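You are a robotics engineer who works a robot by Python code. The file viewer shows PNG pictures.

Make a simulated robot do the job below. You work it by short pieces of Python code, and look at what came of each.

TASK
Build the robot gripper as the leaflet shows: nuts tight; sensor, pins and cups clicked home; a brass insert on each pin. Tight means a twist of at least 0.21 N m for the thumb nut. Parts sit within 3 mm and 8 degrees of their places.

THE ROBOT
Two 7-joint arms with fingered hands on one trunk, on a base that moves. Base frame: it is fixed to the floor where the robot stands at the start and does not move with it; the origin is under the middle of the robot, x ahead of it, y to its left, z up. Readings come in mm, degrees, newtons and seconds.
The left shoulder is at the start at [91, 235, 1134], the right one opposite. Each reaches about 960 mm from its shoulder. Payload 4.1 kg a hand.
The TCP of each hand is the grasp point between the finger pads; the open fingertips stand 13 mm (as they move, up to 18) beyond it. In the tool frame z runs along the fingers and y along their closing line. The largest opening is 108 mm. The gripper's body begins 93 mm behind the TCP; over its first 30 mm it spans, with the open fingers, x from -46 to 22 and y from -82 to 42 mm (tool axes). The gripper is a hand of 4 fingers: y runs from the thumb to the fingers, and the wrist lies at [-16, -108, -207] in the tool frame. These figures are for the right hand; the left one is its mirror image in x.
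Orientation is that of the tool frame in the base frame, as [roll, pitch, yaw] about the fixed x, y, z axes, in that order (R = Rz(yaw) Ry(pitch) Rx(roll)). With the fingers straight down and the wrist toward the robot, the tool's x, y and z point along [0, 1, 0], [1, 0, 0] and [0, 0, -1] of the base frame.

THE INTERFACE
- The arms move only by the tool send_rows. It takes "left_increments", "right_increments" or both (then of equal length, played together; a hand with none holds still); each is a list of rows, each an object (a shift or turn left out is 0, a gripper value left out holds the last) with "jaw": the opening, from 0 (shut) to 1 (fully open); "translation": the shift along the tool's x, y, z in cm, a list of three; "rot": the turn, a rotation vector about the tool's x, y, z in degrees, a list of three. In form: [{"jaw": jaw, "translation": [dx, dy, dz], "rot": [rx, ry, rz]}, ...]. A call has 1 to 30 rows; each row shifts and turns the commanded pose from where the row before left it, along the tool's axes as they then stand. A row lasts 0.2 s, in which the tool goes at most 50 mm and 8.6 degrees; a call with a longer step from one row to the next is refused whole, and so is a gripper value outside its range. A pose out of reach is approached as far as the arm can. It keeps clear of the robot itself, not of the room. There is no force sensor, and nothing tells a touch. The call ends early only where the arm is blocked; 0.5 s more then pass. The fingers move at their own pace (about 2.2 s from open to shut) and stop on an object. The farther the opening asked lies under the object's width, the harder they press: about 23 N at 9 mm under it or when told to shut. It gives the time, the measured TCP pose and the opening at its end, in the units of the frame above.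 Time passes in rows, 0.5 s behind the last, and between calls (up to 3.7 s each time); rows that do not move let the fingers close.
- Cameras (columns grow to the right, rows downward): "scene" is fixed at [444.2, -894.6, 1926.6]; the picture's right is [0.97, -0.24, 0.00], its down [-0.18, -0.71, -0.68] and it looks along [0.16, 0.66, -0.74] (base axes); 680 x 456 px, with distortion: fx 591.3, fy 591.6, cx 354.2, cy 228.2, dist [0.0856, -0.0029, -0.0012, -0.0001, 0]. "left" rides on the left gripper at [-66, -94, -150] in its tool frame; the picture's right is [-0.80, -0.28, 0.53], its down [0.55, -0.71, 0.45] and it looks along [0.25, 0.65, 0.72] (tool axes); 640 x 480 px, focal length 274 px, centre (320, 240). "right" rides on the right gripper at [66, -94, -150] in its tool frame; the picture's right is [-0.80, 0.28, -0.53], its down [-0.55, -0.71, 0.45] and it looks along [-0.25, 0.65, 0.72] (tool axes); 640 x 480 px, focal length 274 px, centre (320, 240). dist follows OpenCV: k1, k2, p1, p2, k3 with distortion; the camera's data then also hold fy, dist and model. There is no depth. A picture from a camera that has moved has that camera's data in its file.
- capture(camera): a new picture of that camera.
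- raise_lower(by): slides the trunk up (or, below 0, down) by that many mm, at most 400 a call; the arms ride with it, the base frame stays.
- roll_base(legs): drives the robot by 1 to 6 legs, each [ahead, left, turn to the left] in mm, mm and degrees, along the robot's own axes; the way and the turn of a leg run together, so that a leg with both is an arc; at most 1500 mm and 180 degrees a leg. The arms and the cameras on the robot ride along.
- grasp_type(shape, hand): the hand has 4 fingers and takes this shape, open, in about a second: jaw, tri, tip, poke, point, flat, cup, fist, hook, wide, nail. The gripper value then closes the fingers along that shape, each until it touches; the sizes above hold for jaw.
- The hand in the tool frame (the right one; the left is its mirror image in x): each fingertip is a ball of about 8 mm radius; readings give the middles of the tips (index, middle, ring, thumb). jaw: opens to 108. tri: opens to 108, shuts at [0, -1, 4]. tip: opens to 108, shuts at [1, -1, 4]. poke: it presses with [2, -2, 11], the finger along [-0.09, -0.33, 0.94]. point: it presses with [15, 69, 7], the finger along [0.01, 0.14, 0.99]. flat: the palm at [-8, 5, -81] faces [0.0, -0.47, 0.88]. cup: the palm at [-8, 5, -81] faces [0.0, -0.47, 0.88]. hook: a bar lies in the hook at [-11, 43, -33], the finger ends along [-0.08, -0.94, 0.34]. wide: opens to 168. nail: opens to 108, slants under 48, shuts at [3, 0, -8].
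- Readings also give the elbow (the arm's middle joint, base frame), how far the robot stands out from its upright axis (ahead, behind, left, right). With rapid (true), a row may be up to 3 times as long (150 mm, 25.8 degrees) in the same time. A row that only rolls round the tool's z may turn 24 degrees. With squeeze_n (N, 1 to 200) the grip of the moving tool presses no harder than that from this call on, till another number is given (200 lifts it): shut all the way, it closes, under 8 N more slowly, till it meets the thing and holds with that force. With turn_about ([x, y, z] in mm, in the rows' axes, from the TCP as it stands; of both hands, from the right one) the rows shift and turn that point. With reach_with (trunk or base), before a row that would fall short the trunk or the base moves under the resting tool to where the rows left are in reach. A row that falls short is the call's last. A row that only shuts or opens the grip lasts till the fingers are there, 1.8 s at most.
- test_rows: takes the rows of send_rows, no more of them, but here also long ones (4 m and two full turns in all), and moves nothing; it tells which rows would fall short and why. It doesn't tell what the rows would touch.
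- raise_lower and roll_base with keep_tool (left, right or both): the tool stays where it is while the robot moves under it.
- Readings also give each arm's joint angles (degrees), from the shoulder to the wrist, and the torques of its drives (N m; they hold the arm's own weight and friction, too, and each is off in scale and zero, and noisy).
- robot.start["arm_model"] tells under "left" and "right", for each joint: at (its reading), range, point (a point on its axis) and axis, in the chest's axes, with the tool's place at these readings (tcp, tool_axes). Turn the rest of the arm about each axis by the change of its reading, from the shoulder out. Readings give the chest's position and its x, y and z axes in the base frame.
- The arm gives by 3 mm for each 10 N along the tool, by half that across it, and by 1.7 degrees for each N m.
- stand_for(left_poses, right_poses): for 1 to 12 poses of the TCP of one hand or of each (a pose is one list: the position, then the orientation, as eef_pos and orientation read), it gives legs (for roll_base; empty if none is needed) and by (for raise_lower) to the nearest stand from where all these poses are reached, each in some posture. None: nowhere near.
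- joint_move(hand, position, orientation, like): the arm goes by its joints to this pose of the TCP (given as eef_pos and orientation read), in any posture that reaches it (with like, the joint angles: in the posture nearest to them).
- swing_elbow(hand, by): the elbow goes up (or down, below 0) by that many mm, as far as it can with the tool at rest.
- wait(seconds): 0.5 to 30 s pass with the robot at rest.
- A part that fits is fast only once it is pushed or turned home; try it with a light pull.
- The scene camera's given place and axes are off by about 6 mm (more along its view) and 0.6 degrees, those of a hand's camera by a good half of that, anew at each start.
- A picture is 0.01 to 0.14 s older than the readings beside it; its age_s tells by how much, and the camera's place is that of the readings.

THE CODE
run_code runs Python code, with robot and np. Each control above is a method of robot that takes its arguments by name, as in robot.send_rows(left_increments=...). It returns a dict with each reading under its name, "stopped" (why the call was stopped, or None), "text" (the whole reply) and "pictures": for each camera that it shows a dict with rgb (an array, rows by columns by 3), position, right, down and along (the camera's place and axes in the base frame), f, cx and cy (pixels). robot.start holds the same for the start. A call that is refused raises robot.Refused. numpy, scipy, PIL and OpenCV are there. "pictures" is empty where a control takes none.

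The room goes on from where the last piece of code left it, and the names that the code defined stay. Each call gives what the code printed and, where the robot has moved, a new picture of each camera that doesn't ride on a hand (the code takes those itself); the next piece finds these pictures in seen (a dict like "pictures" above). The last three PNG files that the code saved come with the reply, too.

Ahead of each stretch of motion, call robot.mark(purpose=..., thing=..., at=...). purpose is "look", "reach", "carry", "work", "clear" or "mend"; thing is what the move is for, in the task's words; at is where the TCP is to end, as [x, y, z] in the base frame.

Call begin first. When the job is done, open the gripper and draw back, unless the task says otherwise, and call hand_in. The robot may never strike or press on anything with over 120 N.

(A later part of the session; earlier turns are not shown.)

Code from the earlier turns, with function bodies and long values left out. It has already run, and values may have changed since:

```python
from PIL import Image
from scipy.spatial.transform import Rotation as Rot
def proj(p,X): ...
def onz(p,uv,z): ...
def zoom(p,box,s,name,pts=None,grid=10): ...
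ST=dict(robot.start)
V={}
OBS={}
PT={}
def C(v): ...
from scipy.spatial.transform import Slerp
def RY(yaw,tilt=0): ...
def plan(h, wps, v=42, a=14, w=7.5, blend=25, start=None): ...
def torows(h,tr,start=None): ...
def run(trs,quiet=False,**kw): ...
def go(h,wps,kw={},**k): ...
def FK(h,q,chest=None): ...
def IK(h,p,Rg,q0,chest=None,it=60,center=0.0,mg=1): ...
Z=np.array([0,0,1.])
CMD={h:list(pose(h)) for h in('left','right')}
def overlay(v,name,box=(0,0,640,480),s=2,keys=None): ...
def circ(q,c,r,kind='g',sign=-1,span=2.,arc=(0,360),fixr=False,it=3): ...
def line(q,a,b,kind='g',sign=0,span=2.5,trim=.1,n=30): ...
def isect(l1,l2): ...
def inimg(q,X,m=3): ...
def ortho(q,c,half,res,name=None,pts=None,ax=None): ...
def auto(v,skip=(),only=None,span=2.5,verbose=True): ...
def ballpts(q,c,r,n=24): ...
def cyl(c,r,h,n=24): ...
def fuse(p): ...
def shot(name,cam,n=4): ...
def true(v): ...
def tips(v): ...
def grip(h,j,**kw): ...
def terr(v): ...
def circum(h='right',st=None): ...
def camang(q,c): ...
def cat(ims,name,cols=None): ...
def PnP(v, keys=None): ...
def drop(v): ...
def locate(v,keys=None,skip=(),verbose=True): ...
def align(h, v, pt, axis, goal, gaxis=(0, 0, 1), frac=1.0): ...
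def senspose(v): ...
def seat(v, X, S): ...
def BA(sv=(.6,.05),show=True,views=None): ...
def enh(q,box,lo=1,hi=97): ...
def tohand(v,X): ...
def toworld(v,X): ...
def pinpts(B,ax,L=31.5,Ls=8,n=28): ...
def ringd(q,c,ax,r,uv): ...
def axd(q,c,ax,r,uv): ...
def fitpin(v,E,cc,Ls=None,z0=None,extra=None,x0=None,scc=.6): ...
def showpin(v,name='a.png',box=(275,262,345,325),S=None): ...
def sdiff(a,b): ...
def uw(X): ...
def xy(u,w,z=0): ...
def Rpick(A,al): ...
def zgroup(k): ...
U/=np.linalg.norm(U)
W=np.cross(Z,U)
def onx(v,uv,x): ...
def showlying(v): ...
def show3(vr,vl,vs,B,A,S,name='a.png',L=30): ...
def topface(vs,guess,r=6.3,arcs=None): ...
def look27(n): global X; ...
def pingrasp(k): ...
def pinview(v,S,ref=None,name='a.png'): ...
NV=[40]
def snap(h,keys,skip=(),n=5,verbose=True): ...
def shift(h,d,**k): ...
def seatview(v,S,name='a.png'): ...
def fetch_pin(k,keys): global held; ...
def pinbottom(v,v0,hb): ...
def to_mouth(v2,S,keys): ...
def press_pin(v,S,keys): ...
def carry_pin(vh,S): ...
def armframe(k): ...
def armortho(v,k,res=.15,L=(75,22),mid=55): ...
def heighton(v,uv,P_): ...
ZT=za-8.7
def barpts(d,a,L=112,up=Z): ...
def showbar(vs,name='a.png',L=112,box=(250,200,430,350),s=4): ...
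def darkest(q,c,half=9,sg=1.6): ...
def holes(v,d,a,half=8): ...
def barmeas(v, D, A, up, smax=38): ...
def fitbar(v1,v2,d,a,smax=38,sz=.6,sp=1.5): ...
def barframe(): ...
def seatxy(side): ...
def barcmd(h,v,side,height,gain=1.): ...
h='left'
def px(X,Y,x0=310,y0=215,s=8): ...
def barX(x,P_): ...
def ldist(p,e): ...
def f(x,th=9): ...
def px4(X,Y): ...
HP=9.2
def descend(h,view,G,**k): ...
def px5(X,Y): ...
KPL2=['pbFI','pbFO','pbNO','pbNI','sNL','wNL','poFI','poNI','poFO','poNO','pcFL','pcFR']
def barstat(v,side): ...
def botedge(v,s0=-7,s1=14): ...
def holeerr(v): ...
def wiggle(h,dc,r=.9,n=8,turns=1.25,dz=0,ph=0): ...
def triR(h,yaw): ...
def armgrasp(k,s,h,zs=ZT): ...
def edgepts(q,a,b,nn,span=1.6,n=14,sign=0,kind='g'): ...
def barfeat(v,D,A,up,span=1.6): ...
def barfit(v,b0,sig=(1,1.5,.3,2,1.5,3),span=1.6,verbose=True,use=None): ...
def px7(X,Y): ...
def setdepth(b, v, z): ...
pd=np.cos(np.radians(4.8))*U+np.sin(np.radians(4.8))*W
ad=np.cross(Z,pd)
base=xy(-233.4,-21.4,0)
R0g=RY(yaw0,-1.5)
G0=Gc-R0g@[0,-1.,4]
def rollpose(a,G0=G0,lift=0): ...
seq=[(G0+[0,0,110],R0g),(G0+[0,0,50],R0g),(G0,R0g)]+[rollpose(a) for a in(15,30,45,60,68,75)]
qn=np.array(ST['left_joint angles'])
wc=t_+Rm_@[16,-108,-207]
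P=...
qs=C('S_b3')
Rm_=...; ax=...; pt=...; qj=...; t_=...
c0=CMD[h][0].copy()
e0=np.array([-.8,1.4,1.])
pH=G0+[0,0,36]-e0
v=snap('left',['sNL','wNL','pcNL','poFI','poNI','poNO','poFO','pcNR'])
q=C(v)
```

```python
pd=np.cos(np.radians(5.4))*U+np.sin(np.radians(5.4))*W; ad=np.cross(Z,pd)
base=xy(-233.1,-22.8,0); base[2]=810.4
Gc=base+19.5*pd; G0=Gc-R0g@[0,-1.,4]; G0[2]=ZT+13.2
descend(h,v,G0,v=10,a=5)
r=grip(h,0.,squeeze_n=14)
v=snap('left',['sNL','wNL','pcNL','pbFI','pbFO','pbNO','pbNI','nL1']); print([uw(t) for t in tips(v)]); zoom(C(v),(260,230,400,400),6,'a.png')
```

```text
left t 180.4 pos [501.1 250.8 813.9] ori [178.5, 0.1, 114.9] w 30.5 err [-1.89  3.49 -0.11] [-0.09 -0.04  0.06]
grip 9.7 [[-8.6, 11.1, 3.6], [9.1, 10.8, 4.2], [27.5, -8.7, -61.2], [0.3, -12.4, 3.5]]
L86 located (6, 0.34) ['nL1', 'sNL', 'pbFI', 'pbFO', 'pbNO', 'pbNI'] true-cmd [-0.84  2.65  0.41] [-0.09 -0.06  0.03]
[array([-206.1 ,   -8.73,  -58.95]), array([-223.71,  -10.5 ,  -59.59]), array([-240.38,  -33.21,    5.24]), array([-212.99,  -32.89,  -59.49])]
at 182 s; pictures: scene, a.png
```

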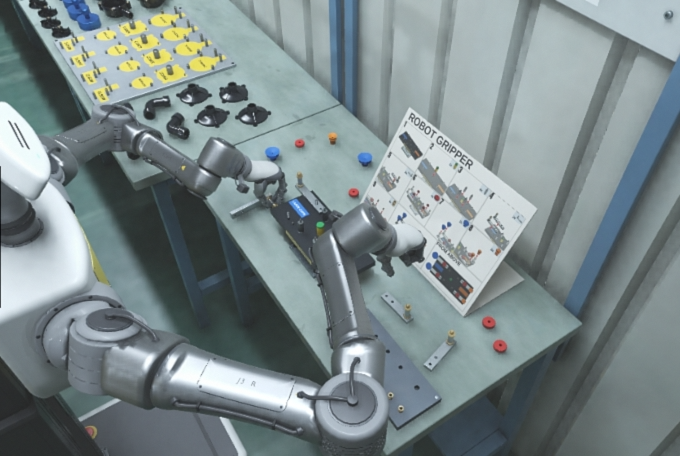

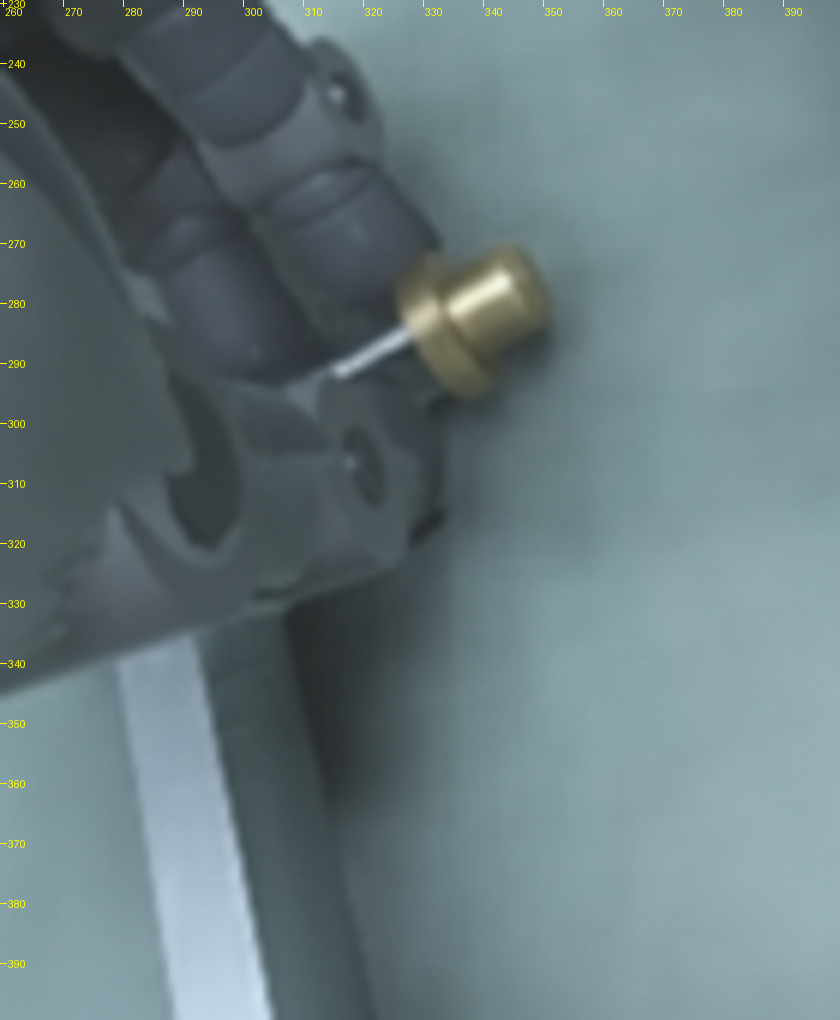

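```python
piv=base-10*pd; piv[2]=ZT; e=terr(v); c0=CMD[h][0].copy(); Rc=CMD[h][1].copy()
def rollcmd(a,lift=0):
    Q=Rot.from_rotvec(-np.radians(a)*ad).as_matrix(); return piv+Q@(c0+e-piv)-e+[0,0,lift],Q@Rc
robot.mark(purpose='mend',thing='roll the long arm upright',at=[float(x) for x in rollcmd(68)[0]])
tr=[rollcmd(a,min(1.,a/8))+(0.,) for a in(2,6,12,19,26,33,39,44,47,48)]
run({h:tr})
qn=np.array(ST['left_joint angles']); print(qn)
qj=qn.copy()
for a in(48,60,66,70):
    p_,R_=rollcmd(a); qj,e_,pt=IK('left',p_,R_,qj); t_,Rm_,ax,pt=FK('left',qj); wc=t_+Rm_@[16,-108,-207]; print(a,qj.round(),'housing end',uw(wc+110*ax[5]).round(),'h',round((wc+110*ax[5])[2]-ZT),'elbow',uw(pt[3]).round())
v='L%d'%NV[0]; NV[0]+=1; shot(v,h,3); zoom(C(v),(260,230,400,400),6,'a.png')
```

```text
left t 185.2 pos [492.9 267.4 832.5] ori [177.9, 47.9, 114.6] w 7.5 err [-1.59  2.2   0.05] [0.07 0.08 0.01]
[ 14.3  66.1 -34.7 125.3  40.3 -31.4  83.7]
48 [ 15.  65. -35. 124.  40. -32.  84.] housing end [-316. -230.   48.] h 117 elbow [-577. -432.   88.]
60 [ 12.  66. -35. 121.  48. -17.  81.] housing end [-337. -232.   30.] h 99 elbow [-581. -448.   88.]
66 [ 12.  67. -37. 119.  53.  -9.  79.] housing end [-346. -232.   21.] h 90 elbow [-584. -450.   93.]
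70 [ 13.  68. -40. 118.  57.  -3.  78.] housing end [-351. -233.   14.] h 83 elbow [-587. -448.  101.]
at 185 s; pictures: scene, a.png
```

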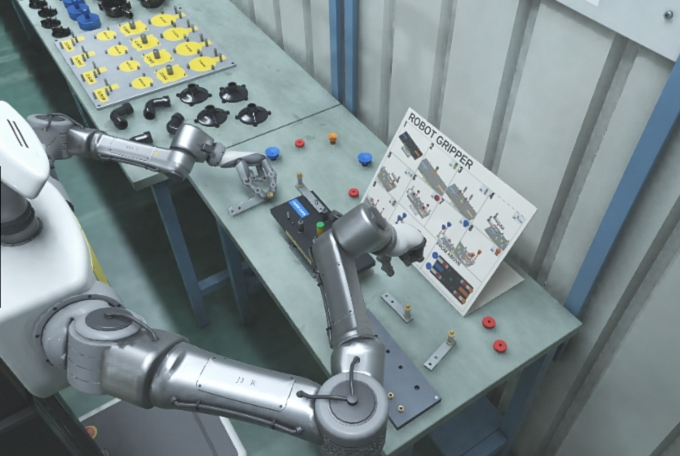

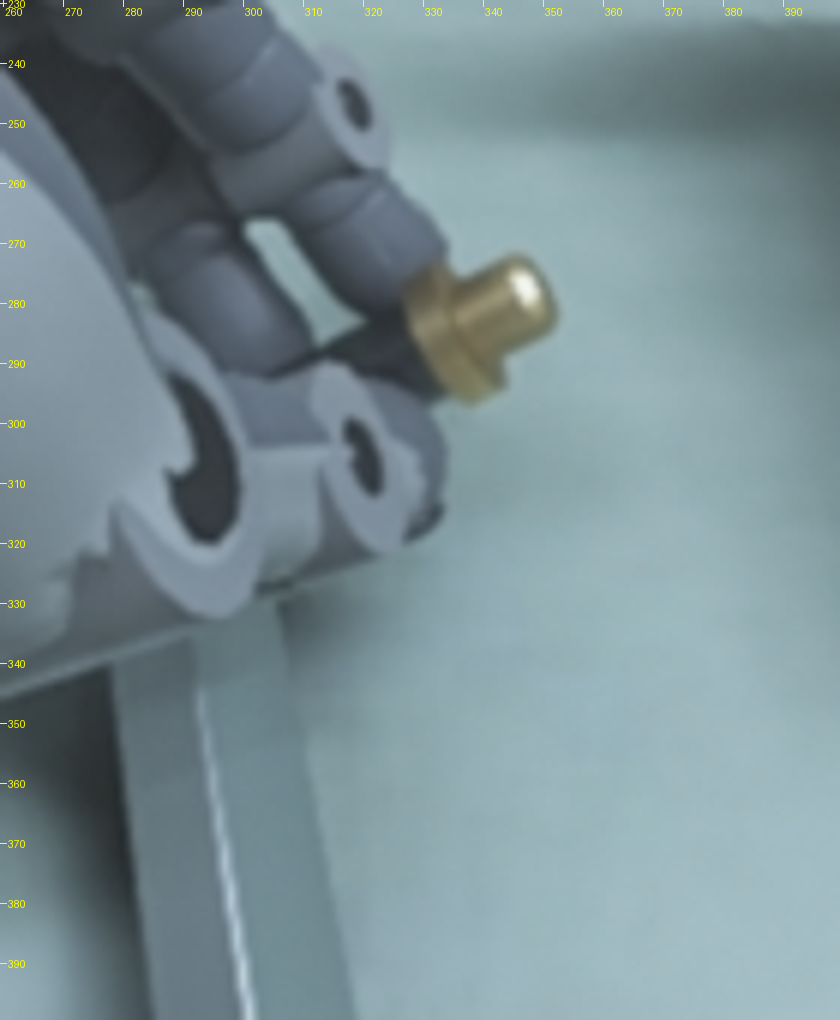

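```python
tr=[rollcmd(a,l)+(0.,) for a,l in((50,1),(54,1),(60,1),(66,.8),(70,.5),(72.5,.2),(73,0))]
tr+=[tr[-1][:2]+(.3,)]
run({h:tr}); print(ST['left_fingertips'])
v='L%d'%NV[0]; NV[0]+=1; shot(v,h,3); Image.fromarray(C(v)['rgb']).resize((1280,960)).save('a.png')
```

```text
left t 188.2 pos [486.8 281.7 831.6] ori [177.0, 72.9, 113.9] w 33.2 err [-1.68  3.87 -1.04] [0.03 0.16 0.07]
[[-11.2, 24.0, 4.8], [9.3, 24.4, 4.2], [26.8, -7.9, -59.5], [1.8, -24.6, 3.2]]
at 188 s; pictures: scene, a.png
```

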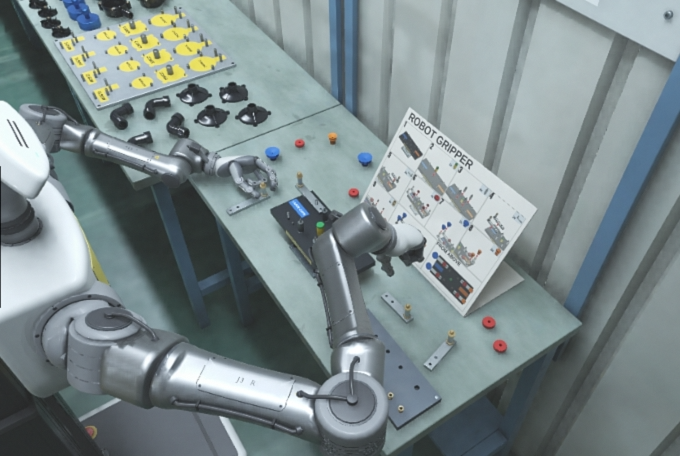

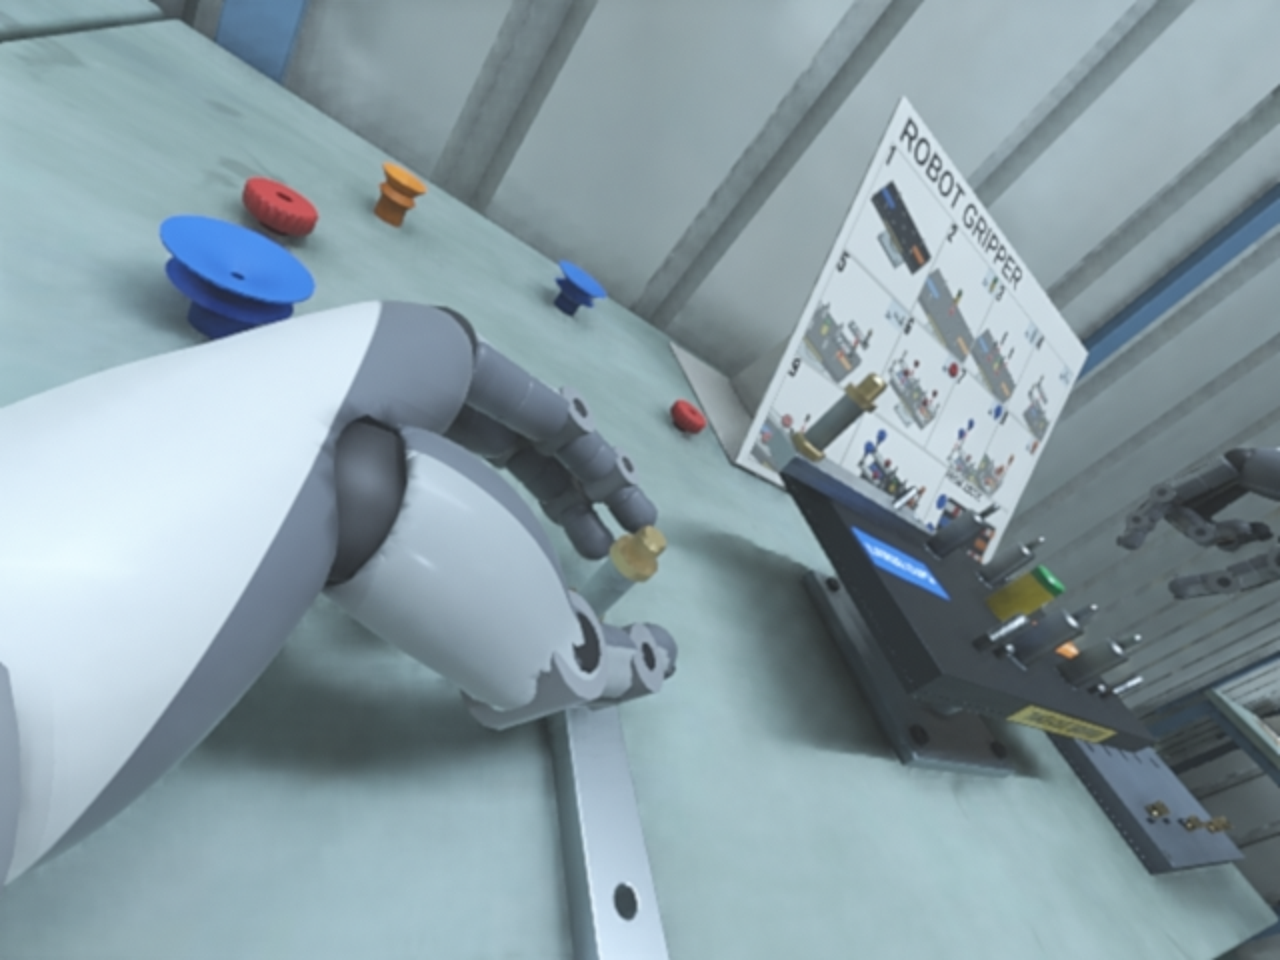

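```python
vside=v; print(vside)
locate(v,['nL1','nL2','pcNL','pcNR','pcFL'])
q=C(v); S=circ(q,onz(q,np.array([312.8,451.]),810.1),3.25,'g',1,span=2)[0]; Pc=onz(q,np.array([317.,279.]),ZT+10+33); print(uw(S),uw(Pc),np.linalg.norm((Pc-S)[:2]))
shot('S_b4','scene',4); 
a_=np.r_[(Pc-S)[:2],0]; a_/=np.linalg.norm(a_); PT['aL2s']=S.copy(); PT['aL2d']=S-21.02*a_
for kk in [k for k in OBS if k[1] in('aL2d','aL2s')]: del OBS[kk]
def triR(h,yaw,pitch=3.0):
    return RY(yaw)@Rot.from_rotvec(np.radians([-1.8,-pitch if h=='left' else pitch,0])).as_matrix()
def armgrasp(k,s,h,zs=ZT):
    d,a,b=armframe(k); yaw=np.degrees(np.arctan2(a[1],a[0]))+(180 if h=='right' else 0); Rg=triR(h,yaw)
    G=np.r_[(d+a*s)[:2],0]-Rg@[0,-2.5,4]; G[2]=zs+13.8-1.8
    return G,Rg
G,Rg=armgrasp('aL2',49,'left'); print(uw(G))
c0=CMD[h][0].copy(); pH=G+[0,0,36]-[-.8,1.3,1]
Rm=Slerp([0,1],Rot.from_matrix(np.array([CMD[h][1],Rg])))
wps=[(c0+[0,0,45],Rm(.08).as_matrix(),.3),(np.r_[(G*.7+c0*.3)[:2],895],Rm(.6).as_matrix(),.3),(pH+[0,0,22],Rg,.3),(pH,Rg,.3)]
tr=plan(h,wps,v=30,a=9,w=8,blend=25); print(len(tr))
qj=np.array(ST['left_joint angles'])
for p_,R_,_ in tr[::2]:
    qj,e_,pt=IK('left',p_,R_,qj,center=.3); print(qj.round(),round(e_,1),uw(p_).round())
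robot.mark(purpose='reach',thing='second long arm',at=[float(x) for x in G])
run({h:tr})
v=snap('left',['aL2d']); q=C(v); d,a,b=armframe('aL2'); zoom(q,(290,230,420,340),8,'a.png',proj(q,barpts(d,a)))
```

```text
L88
L88 located (2, 0.01) ['nL1', 'nL2'] true-cmd [-1.21  3.97  0.36] [0.04 0.07 0.12]
[-250.67 -105.69  -59.98] [-253.68  -26.86  -26.18] 78.89303432911014
[-249.37  -77.43  -57.18]
19
[ 17.  72. -46. 117.  60.   4.  78.] 0.0 [-245.  -24.  -29.]
[ 33.  81. -65. 118.  57.  13.  82.] 0.0 [-245.  -25.    5.]
[ 50.  84. -85. 113.  38.  23.  92.] 0.0 [-246.  -35.   13.]
[ 59.  84. -94. 108.  21.  30.  97.] 0.0 [-246.  -45.   17.]
[ 66.  83. -98. 104.   6.  36. 101.] 0.0 [-247.  -54.   22.]
[ 70.  83. -99. 101.  -8.  40. 103.] 0.0 [-248.  -63.   22.]
[ 73.  81. -99.  99. -20.  44. 103.] 0.0 [-248.  -68.   14.]
[ 76.  79. -98.  99. -33.  47. 102.] 0.0 [-248.  -74.    5.]
[ 76.  78. -96. 100. -41.  48. 102.] 0.0 [-248.  -77.   -7.]
[ 73.  77. -94.  99. -43.  48. 102.] 0.0 [-248.  -77.  -22.]
left t 192.3 pos [435.7 264.6 848.8] ori [178.0, 3.2, 22.1] w 33.2 err [-1.66  1.92  0.9 ] [-0.26  0.11 -0.07]
L89 located (1, 0.0) ['aL2d'] true-cmd [-1.81  1.26  1.25] [-0.3   0.05 -0.1 ]
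at 192 s; pictures: scene, a.png
```

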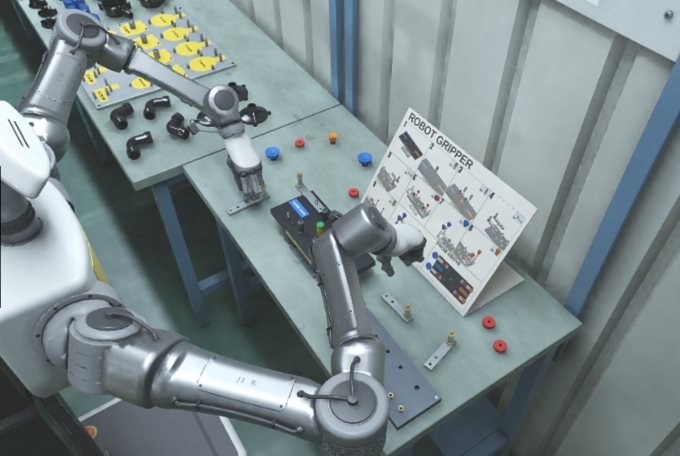

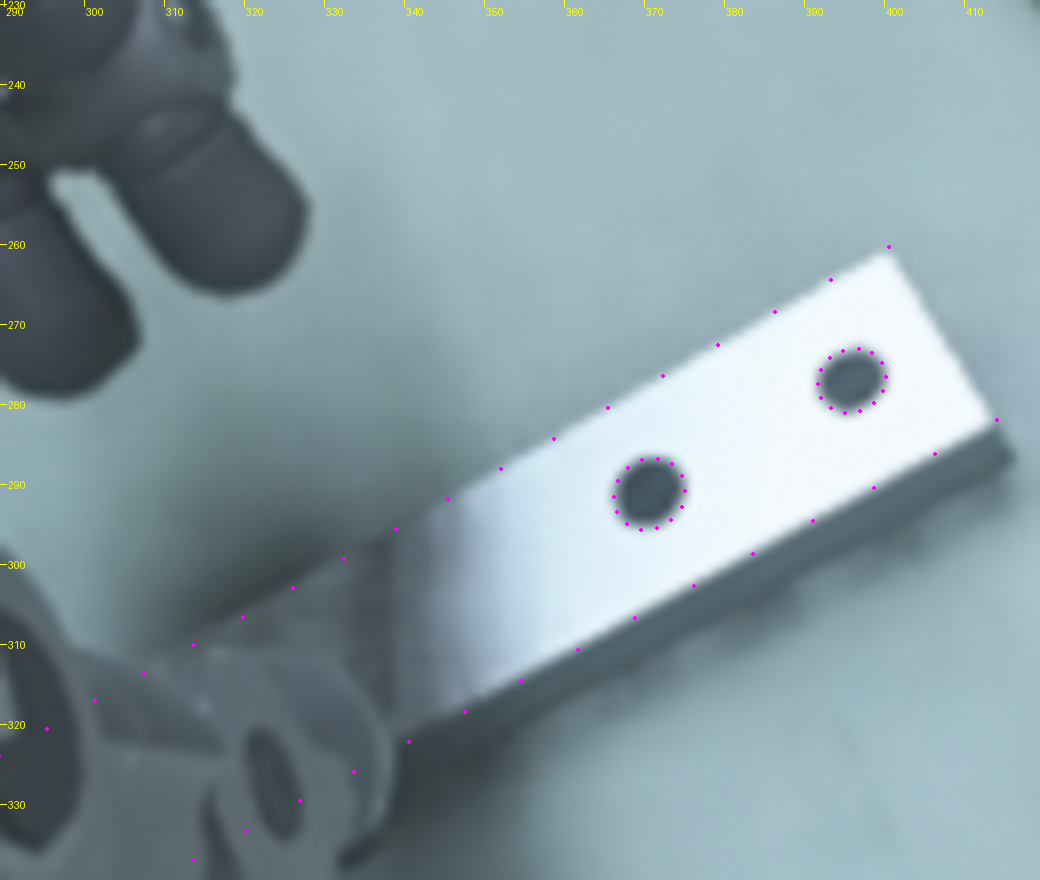

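```python
descend(h,v,G,v=12,a=5)
r=grip(h,0.,squeeze_n=12)
v1='L%d'%NV[0]; NV[0]+=1; shot(v1,h,5); print(terr(v1),[uw(t) for t in tips(v1)]); zoom(C(v1),(280,220,420,330),7,'a.png')
q=C(v1)
for z in(809.5,810.1,810.7,811.3):
    d=PT['aL2d'].copy(); d[2]=z; f1,f2=holes(v1,d,a); print(z,'spacing',np.linalg.norm(f1[0]-f2[0]).round(2),tohand(v1,f2[0]),f1[1:],f2[1:])
```

```text
left t 193.7 pos [437.1 264.5 814.3] ori [178.0, 3.1, 22.3] w 33.4 err [-1.26  1.79  2.65] [-0.22  0.02  0.13]
grip 15.6 [[-10.0, 10.3, 4.1], [9.3, 11.5, 4.6], [27.5, -8.0, -65.3], [1.9, -20.1, 3.1]]
[-1.22  2.61  1.73] [array([-239.64,  -86.21,  -59.92]), array([-239.13,  -66.93,  -61.42]), array([-261.66,  -45.85,    6.74]), array([-270.47,  -75.45,  -60.54])]
809.5 spacing 20.97 [-28.42  -5.11   5.26] (np.float64(3.015206583111137), 0.05798362293223125, np.float64(1.0)) (np.float64(3.3825972764221315), 0.09763715958695007, np.float64(1.0))
810.1 spacing 20.89 [-28.58  -5.48   4.66] (np.float64(3.0027359645146814), 0.05790920238892028, np.float64(1.0)) (np.float64(3.3685952338509377), 0.09711627663347011, np.float64(1.0))
810.7 spacing 20.8 [-28.74  -5.85   4.05] (np.float64(2.9902393320081337), 0.05790148677860296, np.float64(1.0)) (np.float64(3.3546224730430994), 0.09666484814037712, np.float64(1.0))
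811.3 spacing 20.71 [-28.9   -6.23   3.45] (np.float64(2.977741531257918), 0.057879343231049596, np.float64(1.0)) (np.float64(3.3406469098117673), 0.09621205357644191, np.float64(1.0))
at 195 s; pictures: scene, a.png
```

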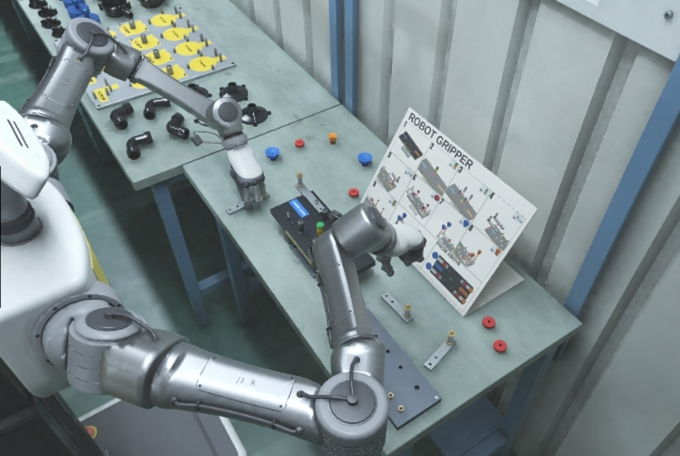

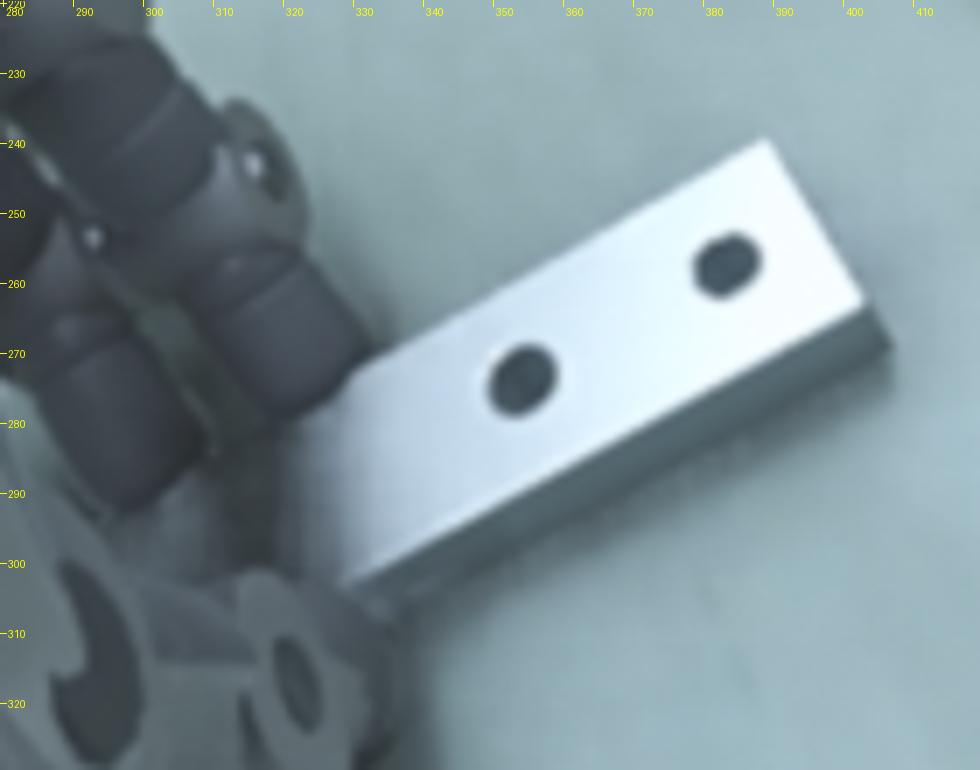

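```python
d=PT['aL2d'].copy(); d[2]=809.15; f1,f2=holes(v1,d,a); D=f1[0]; A=f2[0]-D; A/=np.linalg.norm(A)
b0=dict(d=tohand(v1,D),s=tohand(v1,D+21.02*A),up=true(v1)[1].T@Z); print(b0)
_=barfit(v1,b0,sig=(1,1.5,.1,2,1.5,3))
robot.mark(purpose='carry',thing='second long arm onto near-left stud and dowel',at=[float(x) for x in xy(-113,-35,14)])
go(h,[(CMD[h][0]+[0,0,16],)],v=4,a=2)
v='L%d'%NV[0]; NV[0]+=1; shot(v,h,5); print(ST['left_fingertips']); bar=fitbar(v1,v,D,A); _=barfit(v,b0,sig=(1,1.5,.2,2,1.5,3)); showbar([v1,v],box=(280,220,420,330),s=4)
```

```text
{'d': array([-49.32,  -5.27,   6.73]), 's': array([-28.33,  -4.89,   5.61]), 'up': array([-0.05,  0.03, -1.  ])}
barfit L90 along,across,up,roll,pitch,yaw [ 0.11 -0.05 -0.03  1.27 -1.85  0.89] ['d', 's', 'far', 'near', 'end', 'endb'] [-0.1  1.5 -0.9  0.3 -0.4 -0.8 -0.4 -0.3  1.8  3.2  0.2  0.5]
left t 197.1 pos [437.4 266.2 828.6] ori [178.0, 3.1, 22.2] w 14.9 err [-0.96  3.49  0.95] [-0.22  0.02  0.03]
[[-9.6, 11.6, 3.9], [8.6, 12.5, 4.2], [26.7, -4.2, -71.4], [0.7, -19.0, 3.4]]
moved on table [0. 0. 0.] 0.0 spacing 21.02
change in hand (along,across,up,roll,pitch,yaw) [-0.14 -0.15  0.08 -0.1   0.29 -0.08] res [-0.3 -0.3  0.3  0.3 -0.5  0.4 -0.2 -0.1  0.1 -0.1  0.2 -0. ] ['d', 's', 'far'] (0.06, 0.1) (0.06, 0.07)
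barfit L91 along,across,up,roll,pitch,yaw [-0.   -0.34 -0.07  1.18 -1.26  0.5 ] ['d', 's', 'far', 'near', 'bot', 'end', 'endb'] [-0.5  1.5 -0.5  0.4  0.3 -0.8 -0.3 -0.2 -0.1 -0.8  0.9  3.2  0.4  1. ]
at 197 s; pictures: scene, a.png
```

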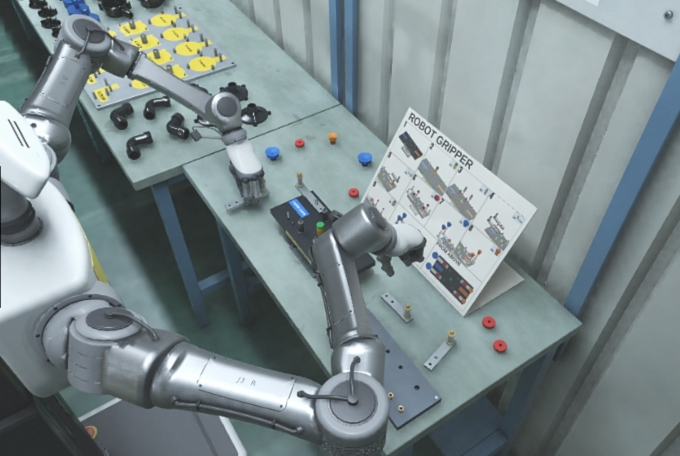

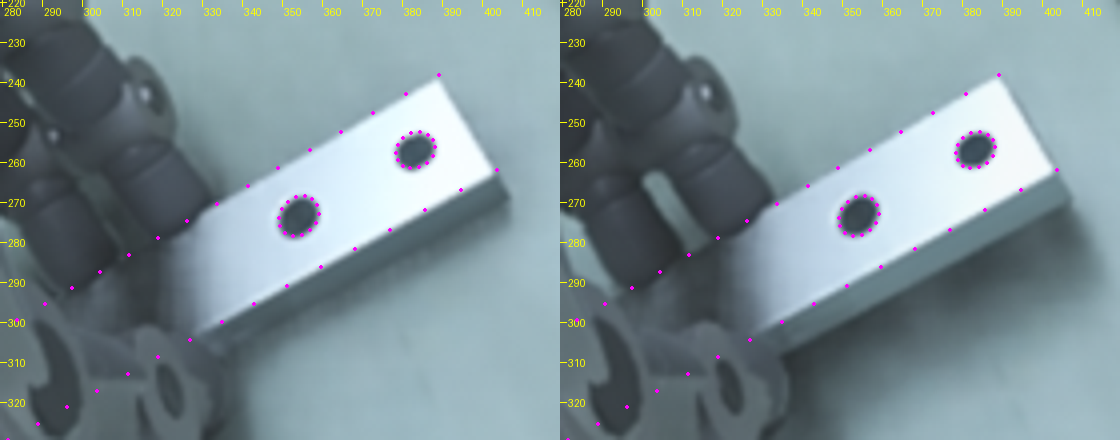

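```python
p,R=barcmd(h,v,'NL',28+HP,1.)
c0=CMD[h][0].copy(); Rm=Slerp([0,1],Rot.from_matrix(np.array([CMD[h][1],R])))
wps=[(np.r_[c0[:2],922]+8*U,Rm(.3).as_matrix()),(p-30*U+[0,0,20],Rm(.93).as_matrix()),(p+[0,0,10],R),(p,R)]
tr=plan(h,wps,v=18,a=4,w=6,blend=30); print(len(tr))
qj=np.array(ST['left_joint angles']); print(qj)
for p_,R_,_ in tr[::2]:
    qj,e_,pt=IK('left',p_,R_,qj,center=.3); print(qj.round(),round(e_,1),uw(p_).round())
t=robot.test_rows(left_increments=torows(h,tr)[:30]); print(t['text'][:400])
```

```text
22
[  80.8   76.3 -108.9  100.2  -33.3   41.4   92.8]
[  77.   76. -104.  100.  -37.   42.   98.] 0.0 [-247.  -76.  -39.]
[  77.   79. -100.  102.  -41.   41.  106.] 0.0 [-246.  -76.  -19.]
[  81.   82. -100.  107.  -45.   37.  120.] 0.0 [-243.  -76.   13.]
[  87.   84. -103.  110.  -51.   33.  136.] 0.0 [-237.  -75.   42.]
[ 100.   83. -115.  113.  -60.   25.  157.] 0.0 [-222.  -69.   53.]
[ 121.   73. -145.  116.  -45.    6.  157.] 10.3 [-201.  -61.   55.]
[ 119.   70. -145.  115.  -35.    1.  157.] 44.6 [-181.  -52.   57.]
[ 117.   67. -134.  136.   30.  -38.  108.] 0.0 [-161.  -44.   58.]
[ 104.   65. -114.  138.   41.  -58.  110.] 0.0 [-139.  -37.   59.]
[  97.   61. -105.  137.   43.  -69.  113.] 0.0 [-116.  -36.   52.]
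[  92.   59. -100.  136.   43.  -73.  112.] 0.0 [-111.  -36.   42.]
left hand would fall short: row 13, 14, 15, 16, 17, 18, 19 (row 13: joint 6, 7 at its end (1 is at the shoulder); short by 10.0 mm and 5.0 degrees; another posture of the arm reaches the last pose; with reach_with the robot looks for a place from which the rows are in reach)
left fingertips at the last pose, as now bent (base frame): [[537.0, 146.0, 908.0], [530.0, 164.0, 907.0], [505.0, 177.0, 98
at 197 s; pictures: scene
```

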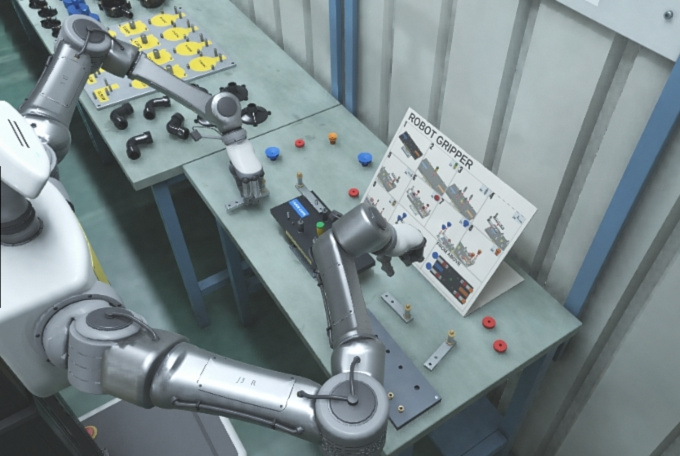

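```python
print(V['L83']['st']['left_joint angles'],V['L83']['st']['left_elbow'],ST['left_elbow'],ST['chest position'])
base_tr=plan(h,wps,v=16,a=4,w=5,blend=30); N=len(base_tr); print(N)
def leaned(tr,t1,t2,f1,f2,axis=(1,0,0)):
    N=len(tr); out=[]
    for i,(p_,R_,j) in enumerate(tr):
        x=(i+1)/N; a=np.interp(x,[0,.05,f1,f2,.92,1],[0,0,t1,t2,0,0]); out.append((p_,R_@Rot.from_rotvec(np.radians(a)*np.array(axis)).as_matrix(),j))
    return out
res=[]
for t1,t2 in((0,0),(10,0),(-10,0),(10,-10),(-10,10),(18,0),(-18,0),(18,-10),(-18,10),(0,12),(0,-12)):
    for f1,f2 in((.35,.6),(.48,.7)):
        tr=leaned(base_tr,t1,t2,f1,f2)
        try: t=robot.test_rows(left_increments=torows(h,tr)[:30]); tx=t['text'][:120]
        except Exception as ex: tx=str(ex)[:80]
        print(t1,t2,f1,f2,tx.split('\n')[0])
```

```text
[35.9, 67.6, -33.6, 117.3, 105.6, -72.0, -46.6] [72.3, 472.8, 1024.7] [132.5, 470.8, 1183.1] [35.2, -145.3, 1119.5]
24
0 0 0.35 0.6 left hand would fall short: row 14, 15, 16, 17, 18, 19, 20, 21 (row 14: joint 6, 7 at its end (1 is at the shoulder); sh
0 0 0.48 0.7 left hand would fall short: row 14, 15, 16, 17, 18, 19, 20, 21 (row 14: joint 6, 7 at its end (1 is at the shoulder); sh
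10 0 0.35 0.6 left hand would fall short: row 13, 14, 15, 16, 17, 18, 19, 20, 21, 23 (row 13: joint 3, 7 at its end (1 is at the shoul
10 0 0.48 0.7 left hand would fall short: row 13, 14, 15, 16, 17, 18, 19, 20, 21, 22 (row 13: joint 3, 7 at its end (1 is at the shoul
-10 0 0.35 0.6 every row is in reach
-10 0 0.48 0.7 every row is in reach
10 -10 0.35 0.6 left hand would fall short: row 17, 18, 19, 20, 21 (row 17: joint 6, 7 at its end (1 is at the shoulder); short by 7.0 m
10 -10 0.48 0.7 left hand would fall short: row 13, 14, 15, 16, 17, 18, 19, 20, 21 (row 13: joint 3, 7 at its end (1 is at the shoulder)
-10 10 0.35 0.6 left hand would fall short: row 13, 14, 15, 16, 17, 18, 19, 20, 21, 22 (row 13: joint 3, 7 at its end (1 is at the shoul
-10 10 0.48 0.7 every row is in reach
18 0 0.35 0.6 left hand would fall short: row 13, 14, 15, 16, 17, 18, 19, 20, 21, 23 (row 13: joint 3, 7 at its end (1 is at the shoul
18 0 0.48 0.7 left hand would fall short: row 13, 14, 15, 16, 17, 18, 19, 20, 21, 22 (row 13: joint 3, 7 at its end (1 is at the shoul
-18 0 0.35 0.6 every row is in reach
-18 0 0.48 0.7 every row is in reach
18 -10 0.35 0.6 left hand would fall short: row 17, 18, 19, 20, 21 (row 17: joint 6, 7 at its end (1 is at the shoulder); short by 7.0 m
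18 -10 0.48 0.7 left hand would fall short: row 13, 14, 15, 16, 17, 18, 19, 20, 21, 23 (row 13: joint 3, 7 at its end (1 is at the shoul
-18 10 0.35 0.6 every row is in reach
-18 10 0.48 0.7 every row is in reach
0 12 0.35 0.6 left hand would fall short: row 13, 14, 15, 16, 17, 18, 19, 20, 21, 22 (row 13: joint 3, 7 at its end (1 is at the shoul
0 12 0.48 0.7 left hand would fall short: row 13, 14, 15, 16, 17, 18, 19, 20, 21, 22 (row 13: joint 3, 7 at its end (1 is at the shoul
0 -12 0.35 0.6 left hand would fall short: row 18, 19, 20, 21, 22 (row 18: joint 6, 7 at its end (1 is at the shoulder); short by 8.0 m
0 -12 0.48 0.7 left hand would fall short: row 18, 19, 20, 21, 22 (row 18: joint 5, 6, 7 at its end (1 is at the shoulder); short by 7.
at 197 s; pictures: scene
```

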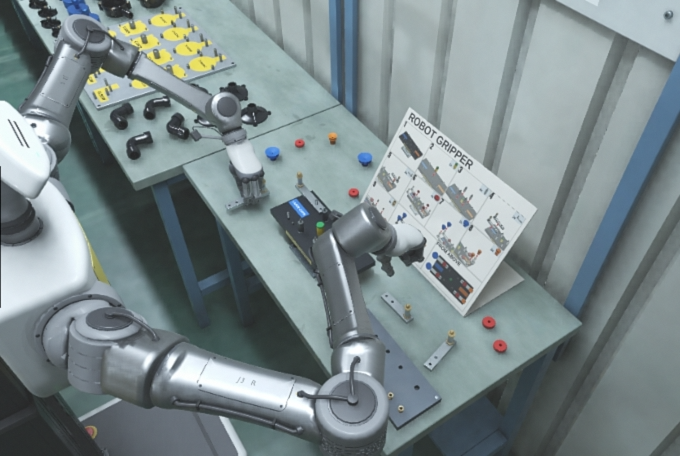

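```python
for t1,t2,f1,f2 in((-10,0,.35,.6),(-10,0,.48,.7),(-14,0,.42,.66),(-18,0,.35,.6),(-18,0,.48,.7),(-14,0,.48,.8)):
    tr=leaned(base_tr,t1,t2,f1,f2); qj=np.array(ST['left_joint angles']); Q=[qj]
    for p_,R_,_ in tr:
        qj,e_,pt=IK('left',p_,R_,qj); Q.append(qj)
    Q=np.array(Q); print(t1,f1,f2,'max step',np.abs(np.diff(Q,axis=0)).max(0).round(),'q7 max',Q[:,6].max().round(),'end',Q[-1].round())
t=robot.test_rows(left_increments=torows(h,tr)[:30]); print({k:(x if k!='text' else x) for k,x in t.items()})
```

```text
-10 0.35 0.6 max step [13. 12. 12. 24. 61. 39. 36.] q7 max 167.0 end [ 123.   48. -140.  134.   34.  -47.  138.]
-10 0.48 0.7 max step [16. 14. 10. 24. 63. 41. 36.] q7 max 164.0 end [ 122.   49. -138.  135.   35.  -49.  136.]
-14 0.42 0.66 max step [17. 15. 17. 25. 65. 43. 37.] q7 max 166.0 end [ 123.   49. -139.  135.   34.  -48.  138.]
-18 0.35 0.6 max step [16. 11. 16. 22. 59. 37. 37.] q7 max 159.0 end [ 121.   50. -137.  135.   35.  -50.  135.]
-18 0.48 0.7 max step [11.  5. 13.  5. 20.  8. 13.] q7 max 138.0 end [ 123.   49. -139.  135.   34.  -48.  138.]
-14 0.48 0.8 max step [10.  5. 12.  7. 29.  9. 26.] q7 max 144.0 end [ 124.   48. -141.  134.   33.  -47.  139.]
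{'stopped': None, 'text': 'every row is in reach\nleft fingertips at the last pose, as now bent (base frame): [[537.0, 146.0, 908.0], [530.0, 163.0, 907.0], [505.0, 177.0, 980.0], [504.0, 145.0, 907.0]]', 'every row is in reach': '', 'left fingertips at the last pose, as now bent (base frame)': [[537.0, 146.0, 908.0], [530.0, 163.0, 907.0], [505.0, 177.0, 980.0], [504.0, 145.0, 907.0]], 'pictures': {}}
at 197 s; pictures: scene
```

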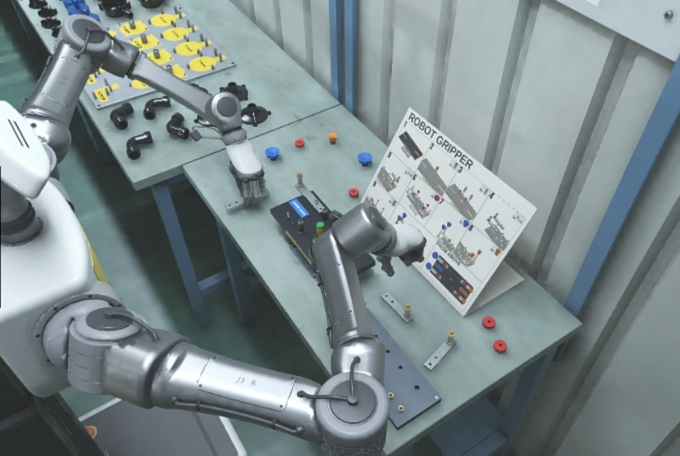

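```python
tr=leaned(base_tr,-18,0,.48,.74)
print(robot.test_rows(left_increments=torows(h,tr)[:30])['text'][:60])
r=run({h:tr}); print(r['stopped'],ST['left_joint angles'],ST['left_fingertips'])
v=snap('left',KPL2); barstat(v,'NL'); print(botedge(v),holeerr(v)); _=barfit(v,bar,sig=(1,1.5,.2,2,1.5,3)); showbar([v],box=(280,220,420,330),s=7)
```

```text
every row is in reach
left fingertips at the last pose, as n
left t 203.2 pos [520.6 150.4 911.7] ori [178.9, 2.8, 111.1] w 14.1 err [-2.46  2.33  1.48] [-0.3   0.32 -0.01]
None [112.0, 56.3, -124.6, 136.7, 39.0, -58.2, 125.4] [[-9.6, 11.6, 3.9], [9.1, 12.4, 3.6], [26.7, -4.2, -71.4], [1.6, -17.5, 3.8]]
L92 located (5, 0.28) ['poFI', 'poNI', 'pbFI', 'pbFO', 'pcFR'] true-cmd [-0.93  2.25  0.57] [-0.36  0.14 -0.1 ]
stud hole [ 0.54 -0.26 27.45] dowel hole [ 0.57 -0.28 27.5 ] tilt u,w [-0.13  0.5 ]
(array([10.14,  9.94]), 0.10842847826237303) [array([0.13, 0.15]), array([0.22, 0.34])]
barfit L92 along,across,up,roll,pitch,yaw [-0.12 -0.41 -0.06  1.48 -0.3  -0.36] ['d', 's', 'far', 'near', 'bot', 'end', 'endb'] [ 0.1  0.1 -0.9  0.4  0.4 -0.   0.1  0.2 -0.3 -0.8  0.1  0.8  0.7  0.4]
at 203 s; pictures: scene, a.png
```

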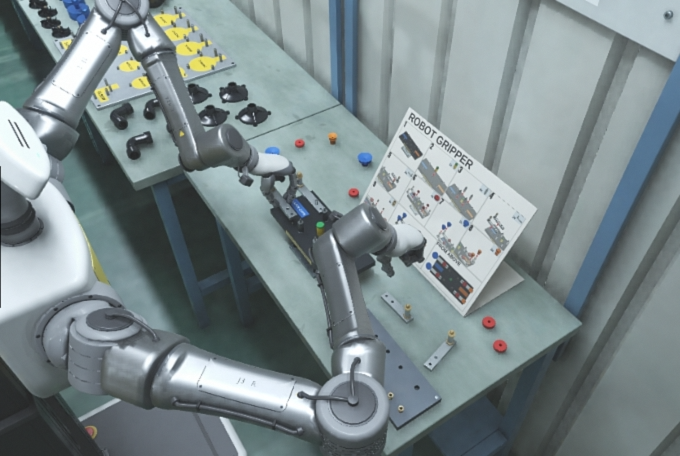

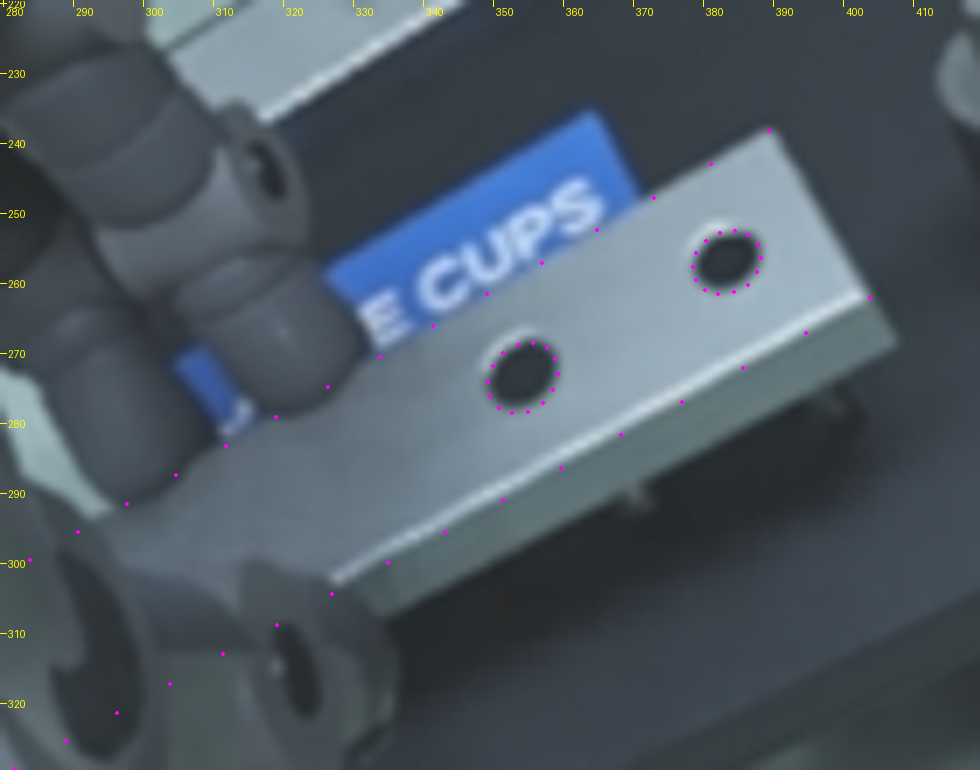

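```python
locate(v,['pbFI','poFI','poNI','poFO','poNO','pcFR','pcNR','pcNL','sFL','sFR','wFR','sNR','wNR','nL1'])
q=C(v)
for (vv,k),(uv,s_) in OBS.items():
    if vv==v: print(k,(proj(q,PT[k])-uv).round(2))
barstat(v,'NL'); overlay(v,'a.png',box=(240,20,640,400),s=3)
```

```text
L92 located (7, 0.13) ['nL1', 'wNR', 'wFR', 'poFI', 'poNI', 'pbFI', 'pcFR'] true-cmd [-1.51  2.31  1.44] [-0.25  0.14 -0.06]
nL1 [-0.08  0.01]
wNR [-0.15 -0.05]
wFR [ 0.17 -0.13]
poFI [0.19 0.16]
poNI [-0.02 -0.02]
pbFI [0.03 0.27]
pcFR [-0.02  0.05]
stud hole [ 0.26 -0.76 28.27] dowel hole [ 0.29 -0.76 28.28] tilt u,w [-0.03  0.46]
at 203 s; pictures: a.png
```

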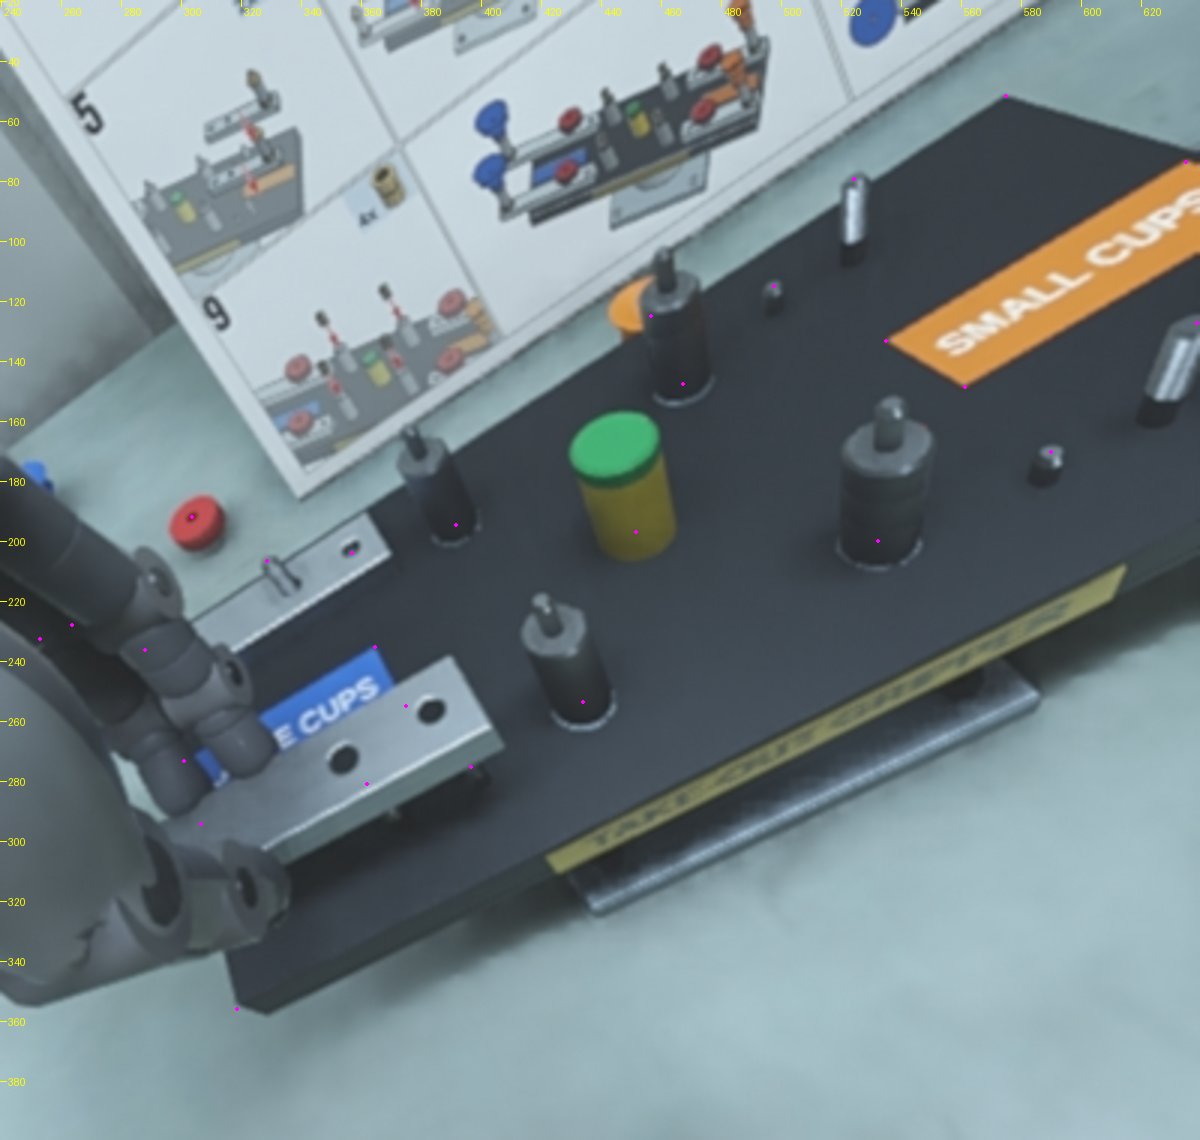

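```python
KPN=['pbFI','poFI','poNI','poFO','poNO','pcFR','pcNR','sFR','wFR','sNR','wNR','nL1']
c0=CMD[h][0]; dl=-.6*U+.35*W
go(h,[(c0+dl+[0,0,-1.2],),(c0+dl+[0,0,-5.4],)],v=2,a=1.2,blend=.5)
v=snap('left',KPN); barstat(v,'NL'); print(botedge(v),holeerr(v)); _=barfit(v,bar,sig=(1,1.5,.2,2,2.5,3)); showbar([v],box=(280,220,420,330),s=7)
```

```text
left t 204.7 pos [522.3 152.2 904.5] ori [178.8, 2.7, 110.9] w 14.2 err [-0.88  3.45 -0.32] [-0.17  0.26 -0.21]
L93 located (7, 0.13) ['nL1', 'wNR', 'wFR', 'poFI', 'poNI', 'pbFI', 'pcFR'] true-cmd [-0.77  2.96  0.99] [-0.28  0.12 -0.13]
stud hole [-0.68  0.47 22.43] dowel hole [-0.66  0.44 22.46] tilt u,w [-0.06  0.46]
(array([10.24, 10.16]), 0.07583476919675508) [array([0.06, 0.08]), array([0.12, 0.27])]
barfit L93 along,across,up,roll,pitch,yaw [-0.09 -0.31 -0.    1.47  0.25 -0.74] ['d', 's', 'far', 'near', 'bot', 'end', 'endb'] [ 0.2 -0.  -0.3  0.1  0.4  0.1  0.2  0.3 -0.3 -0.7 -0.9  0.4  1.1  0.1]
at 205 s; pictures: scene, a.png
```

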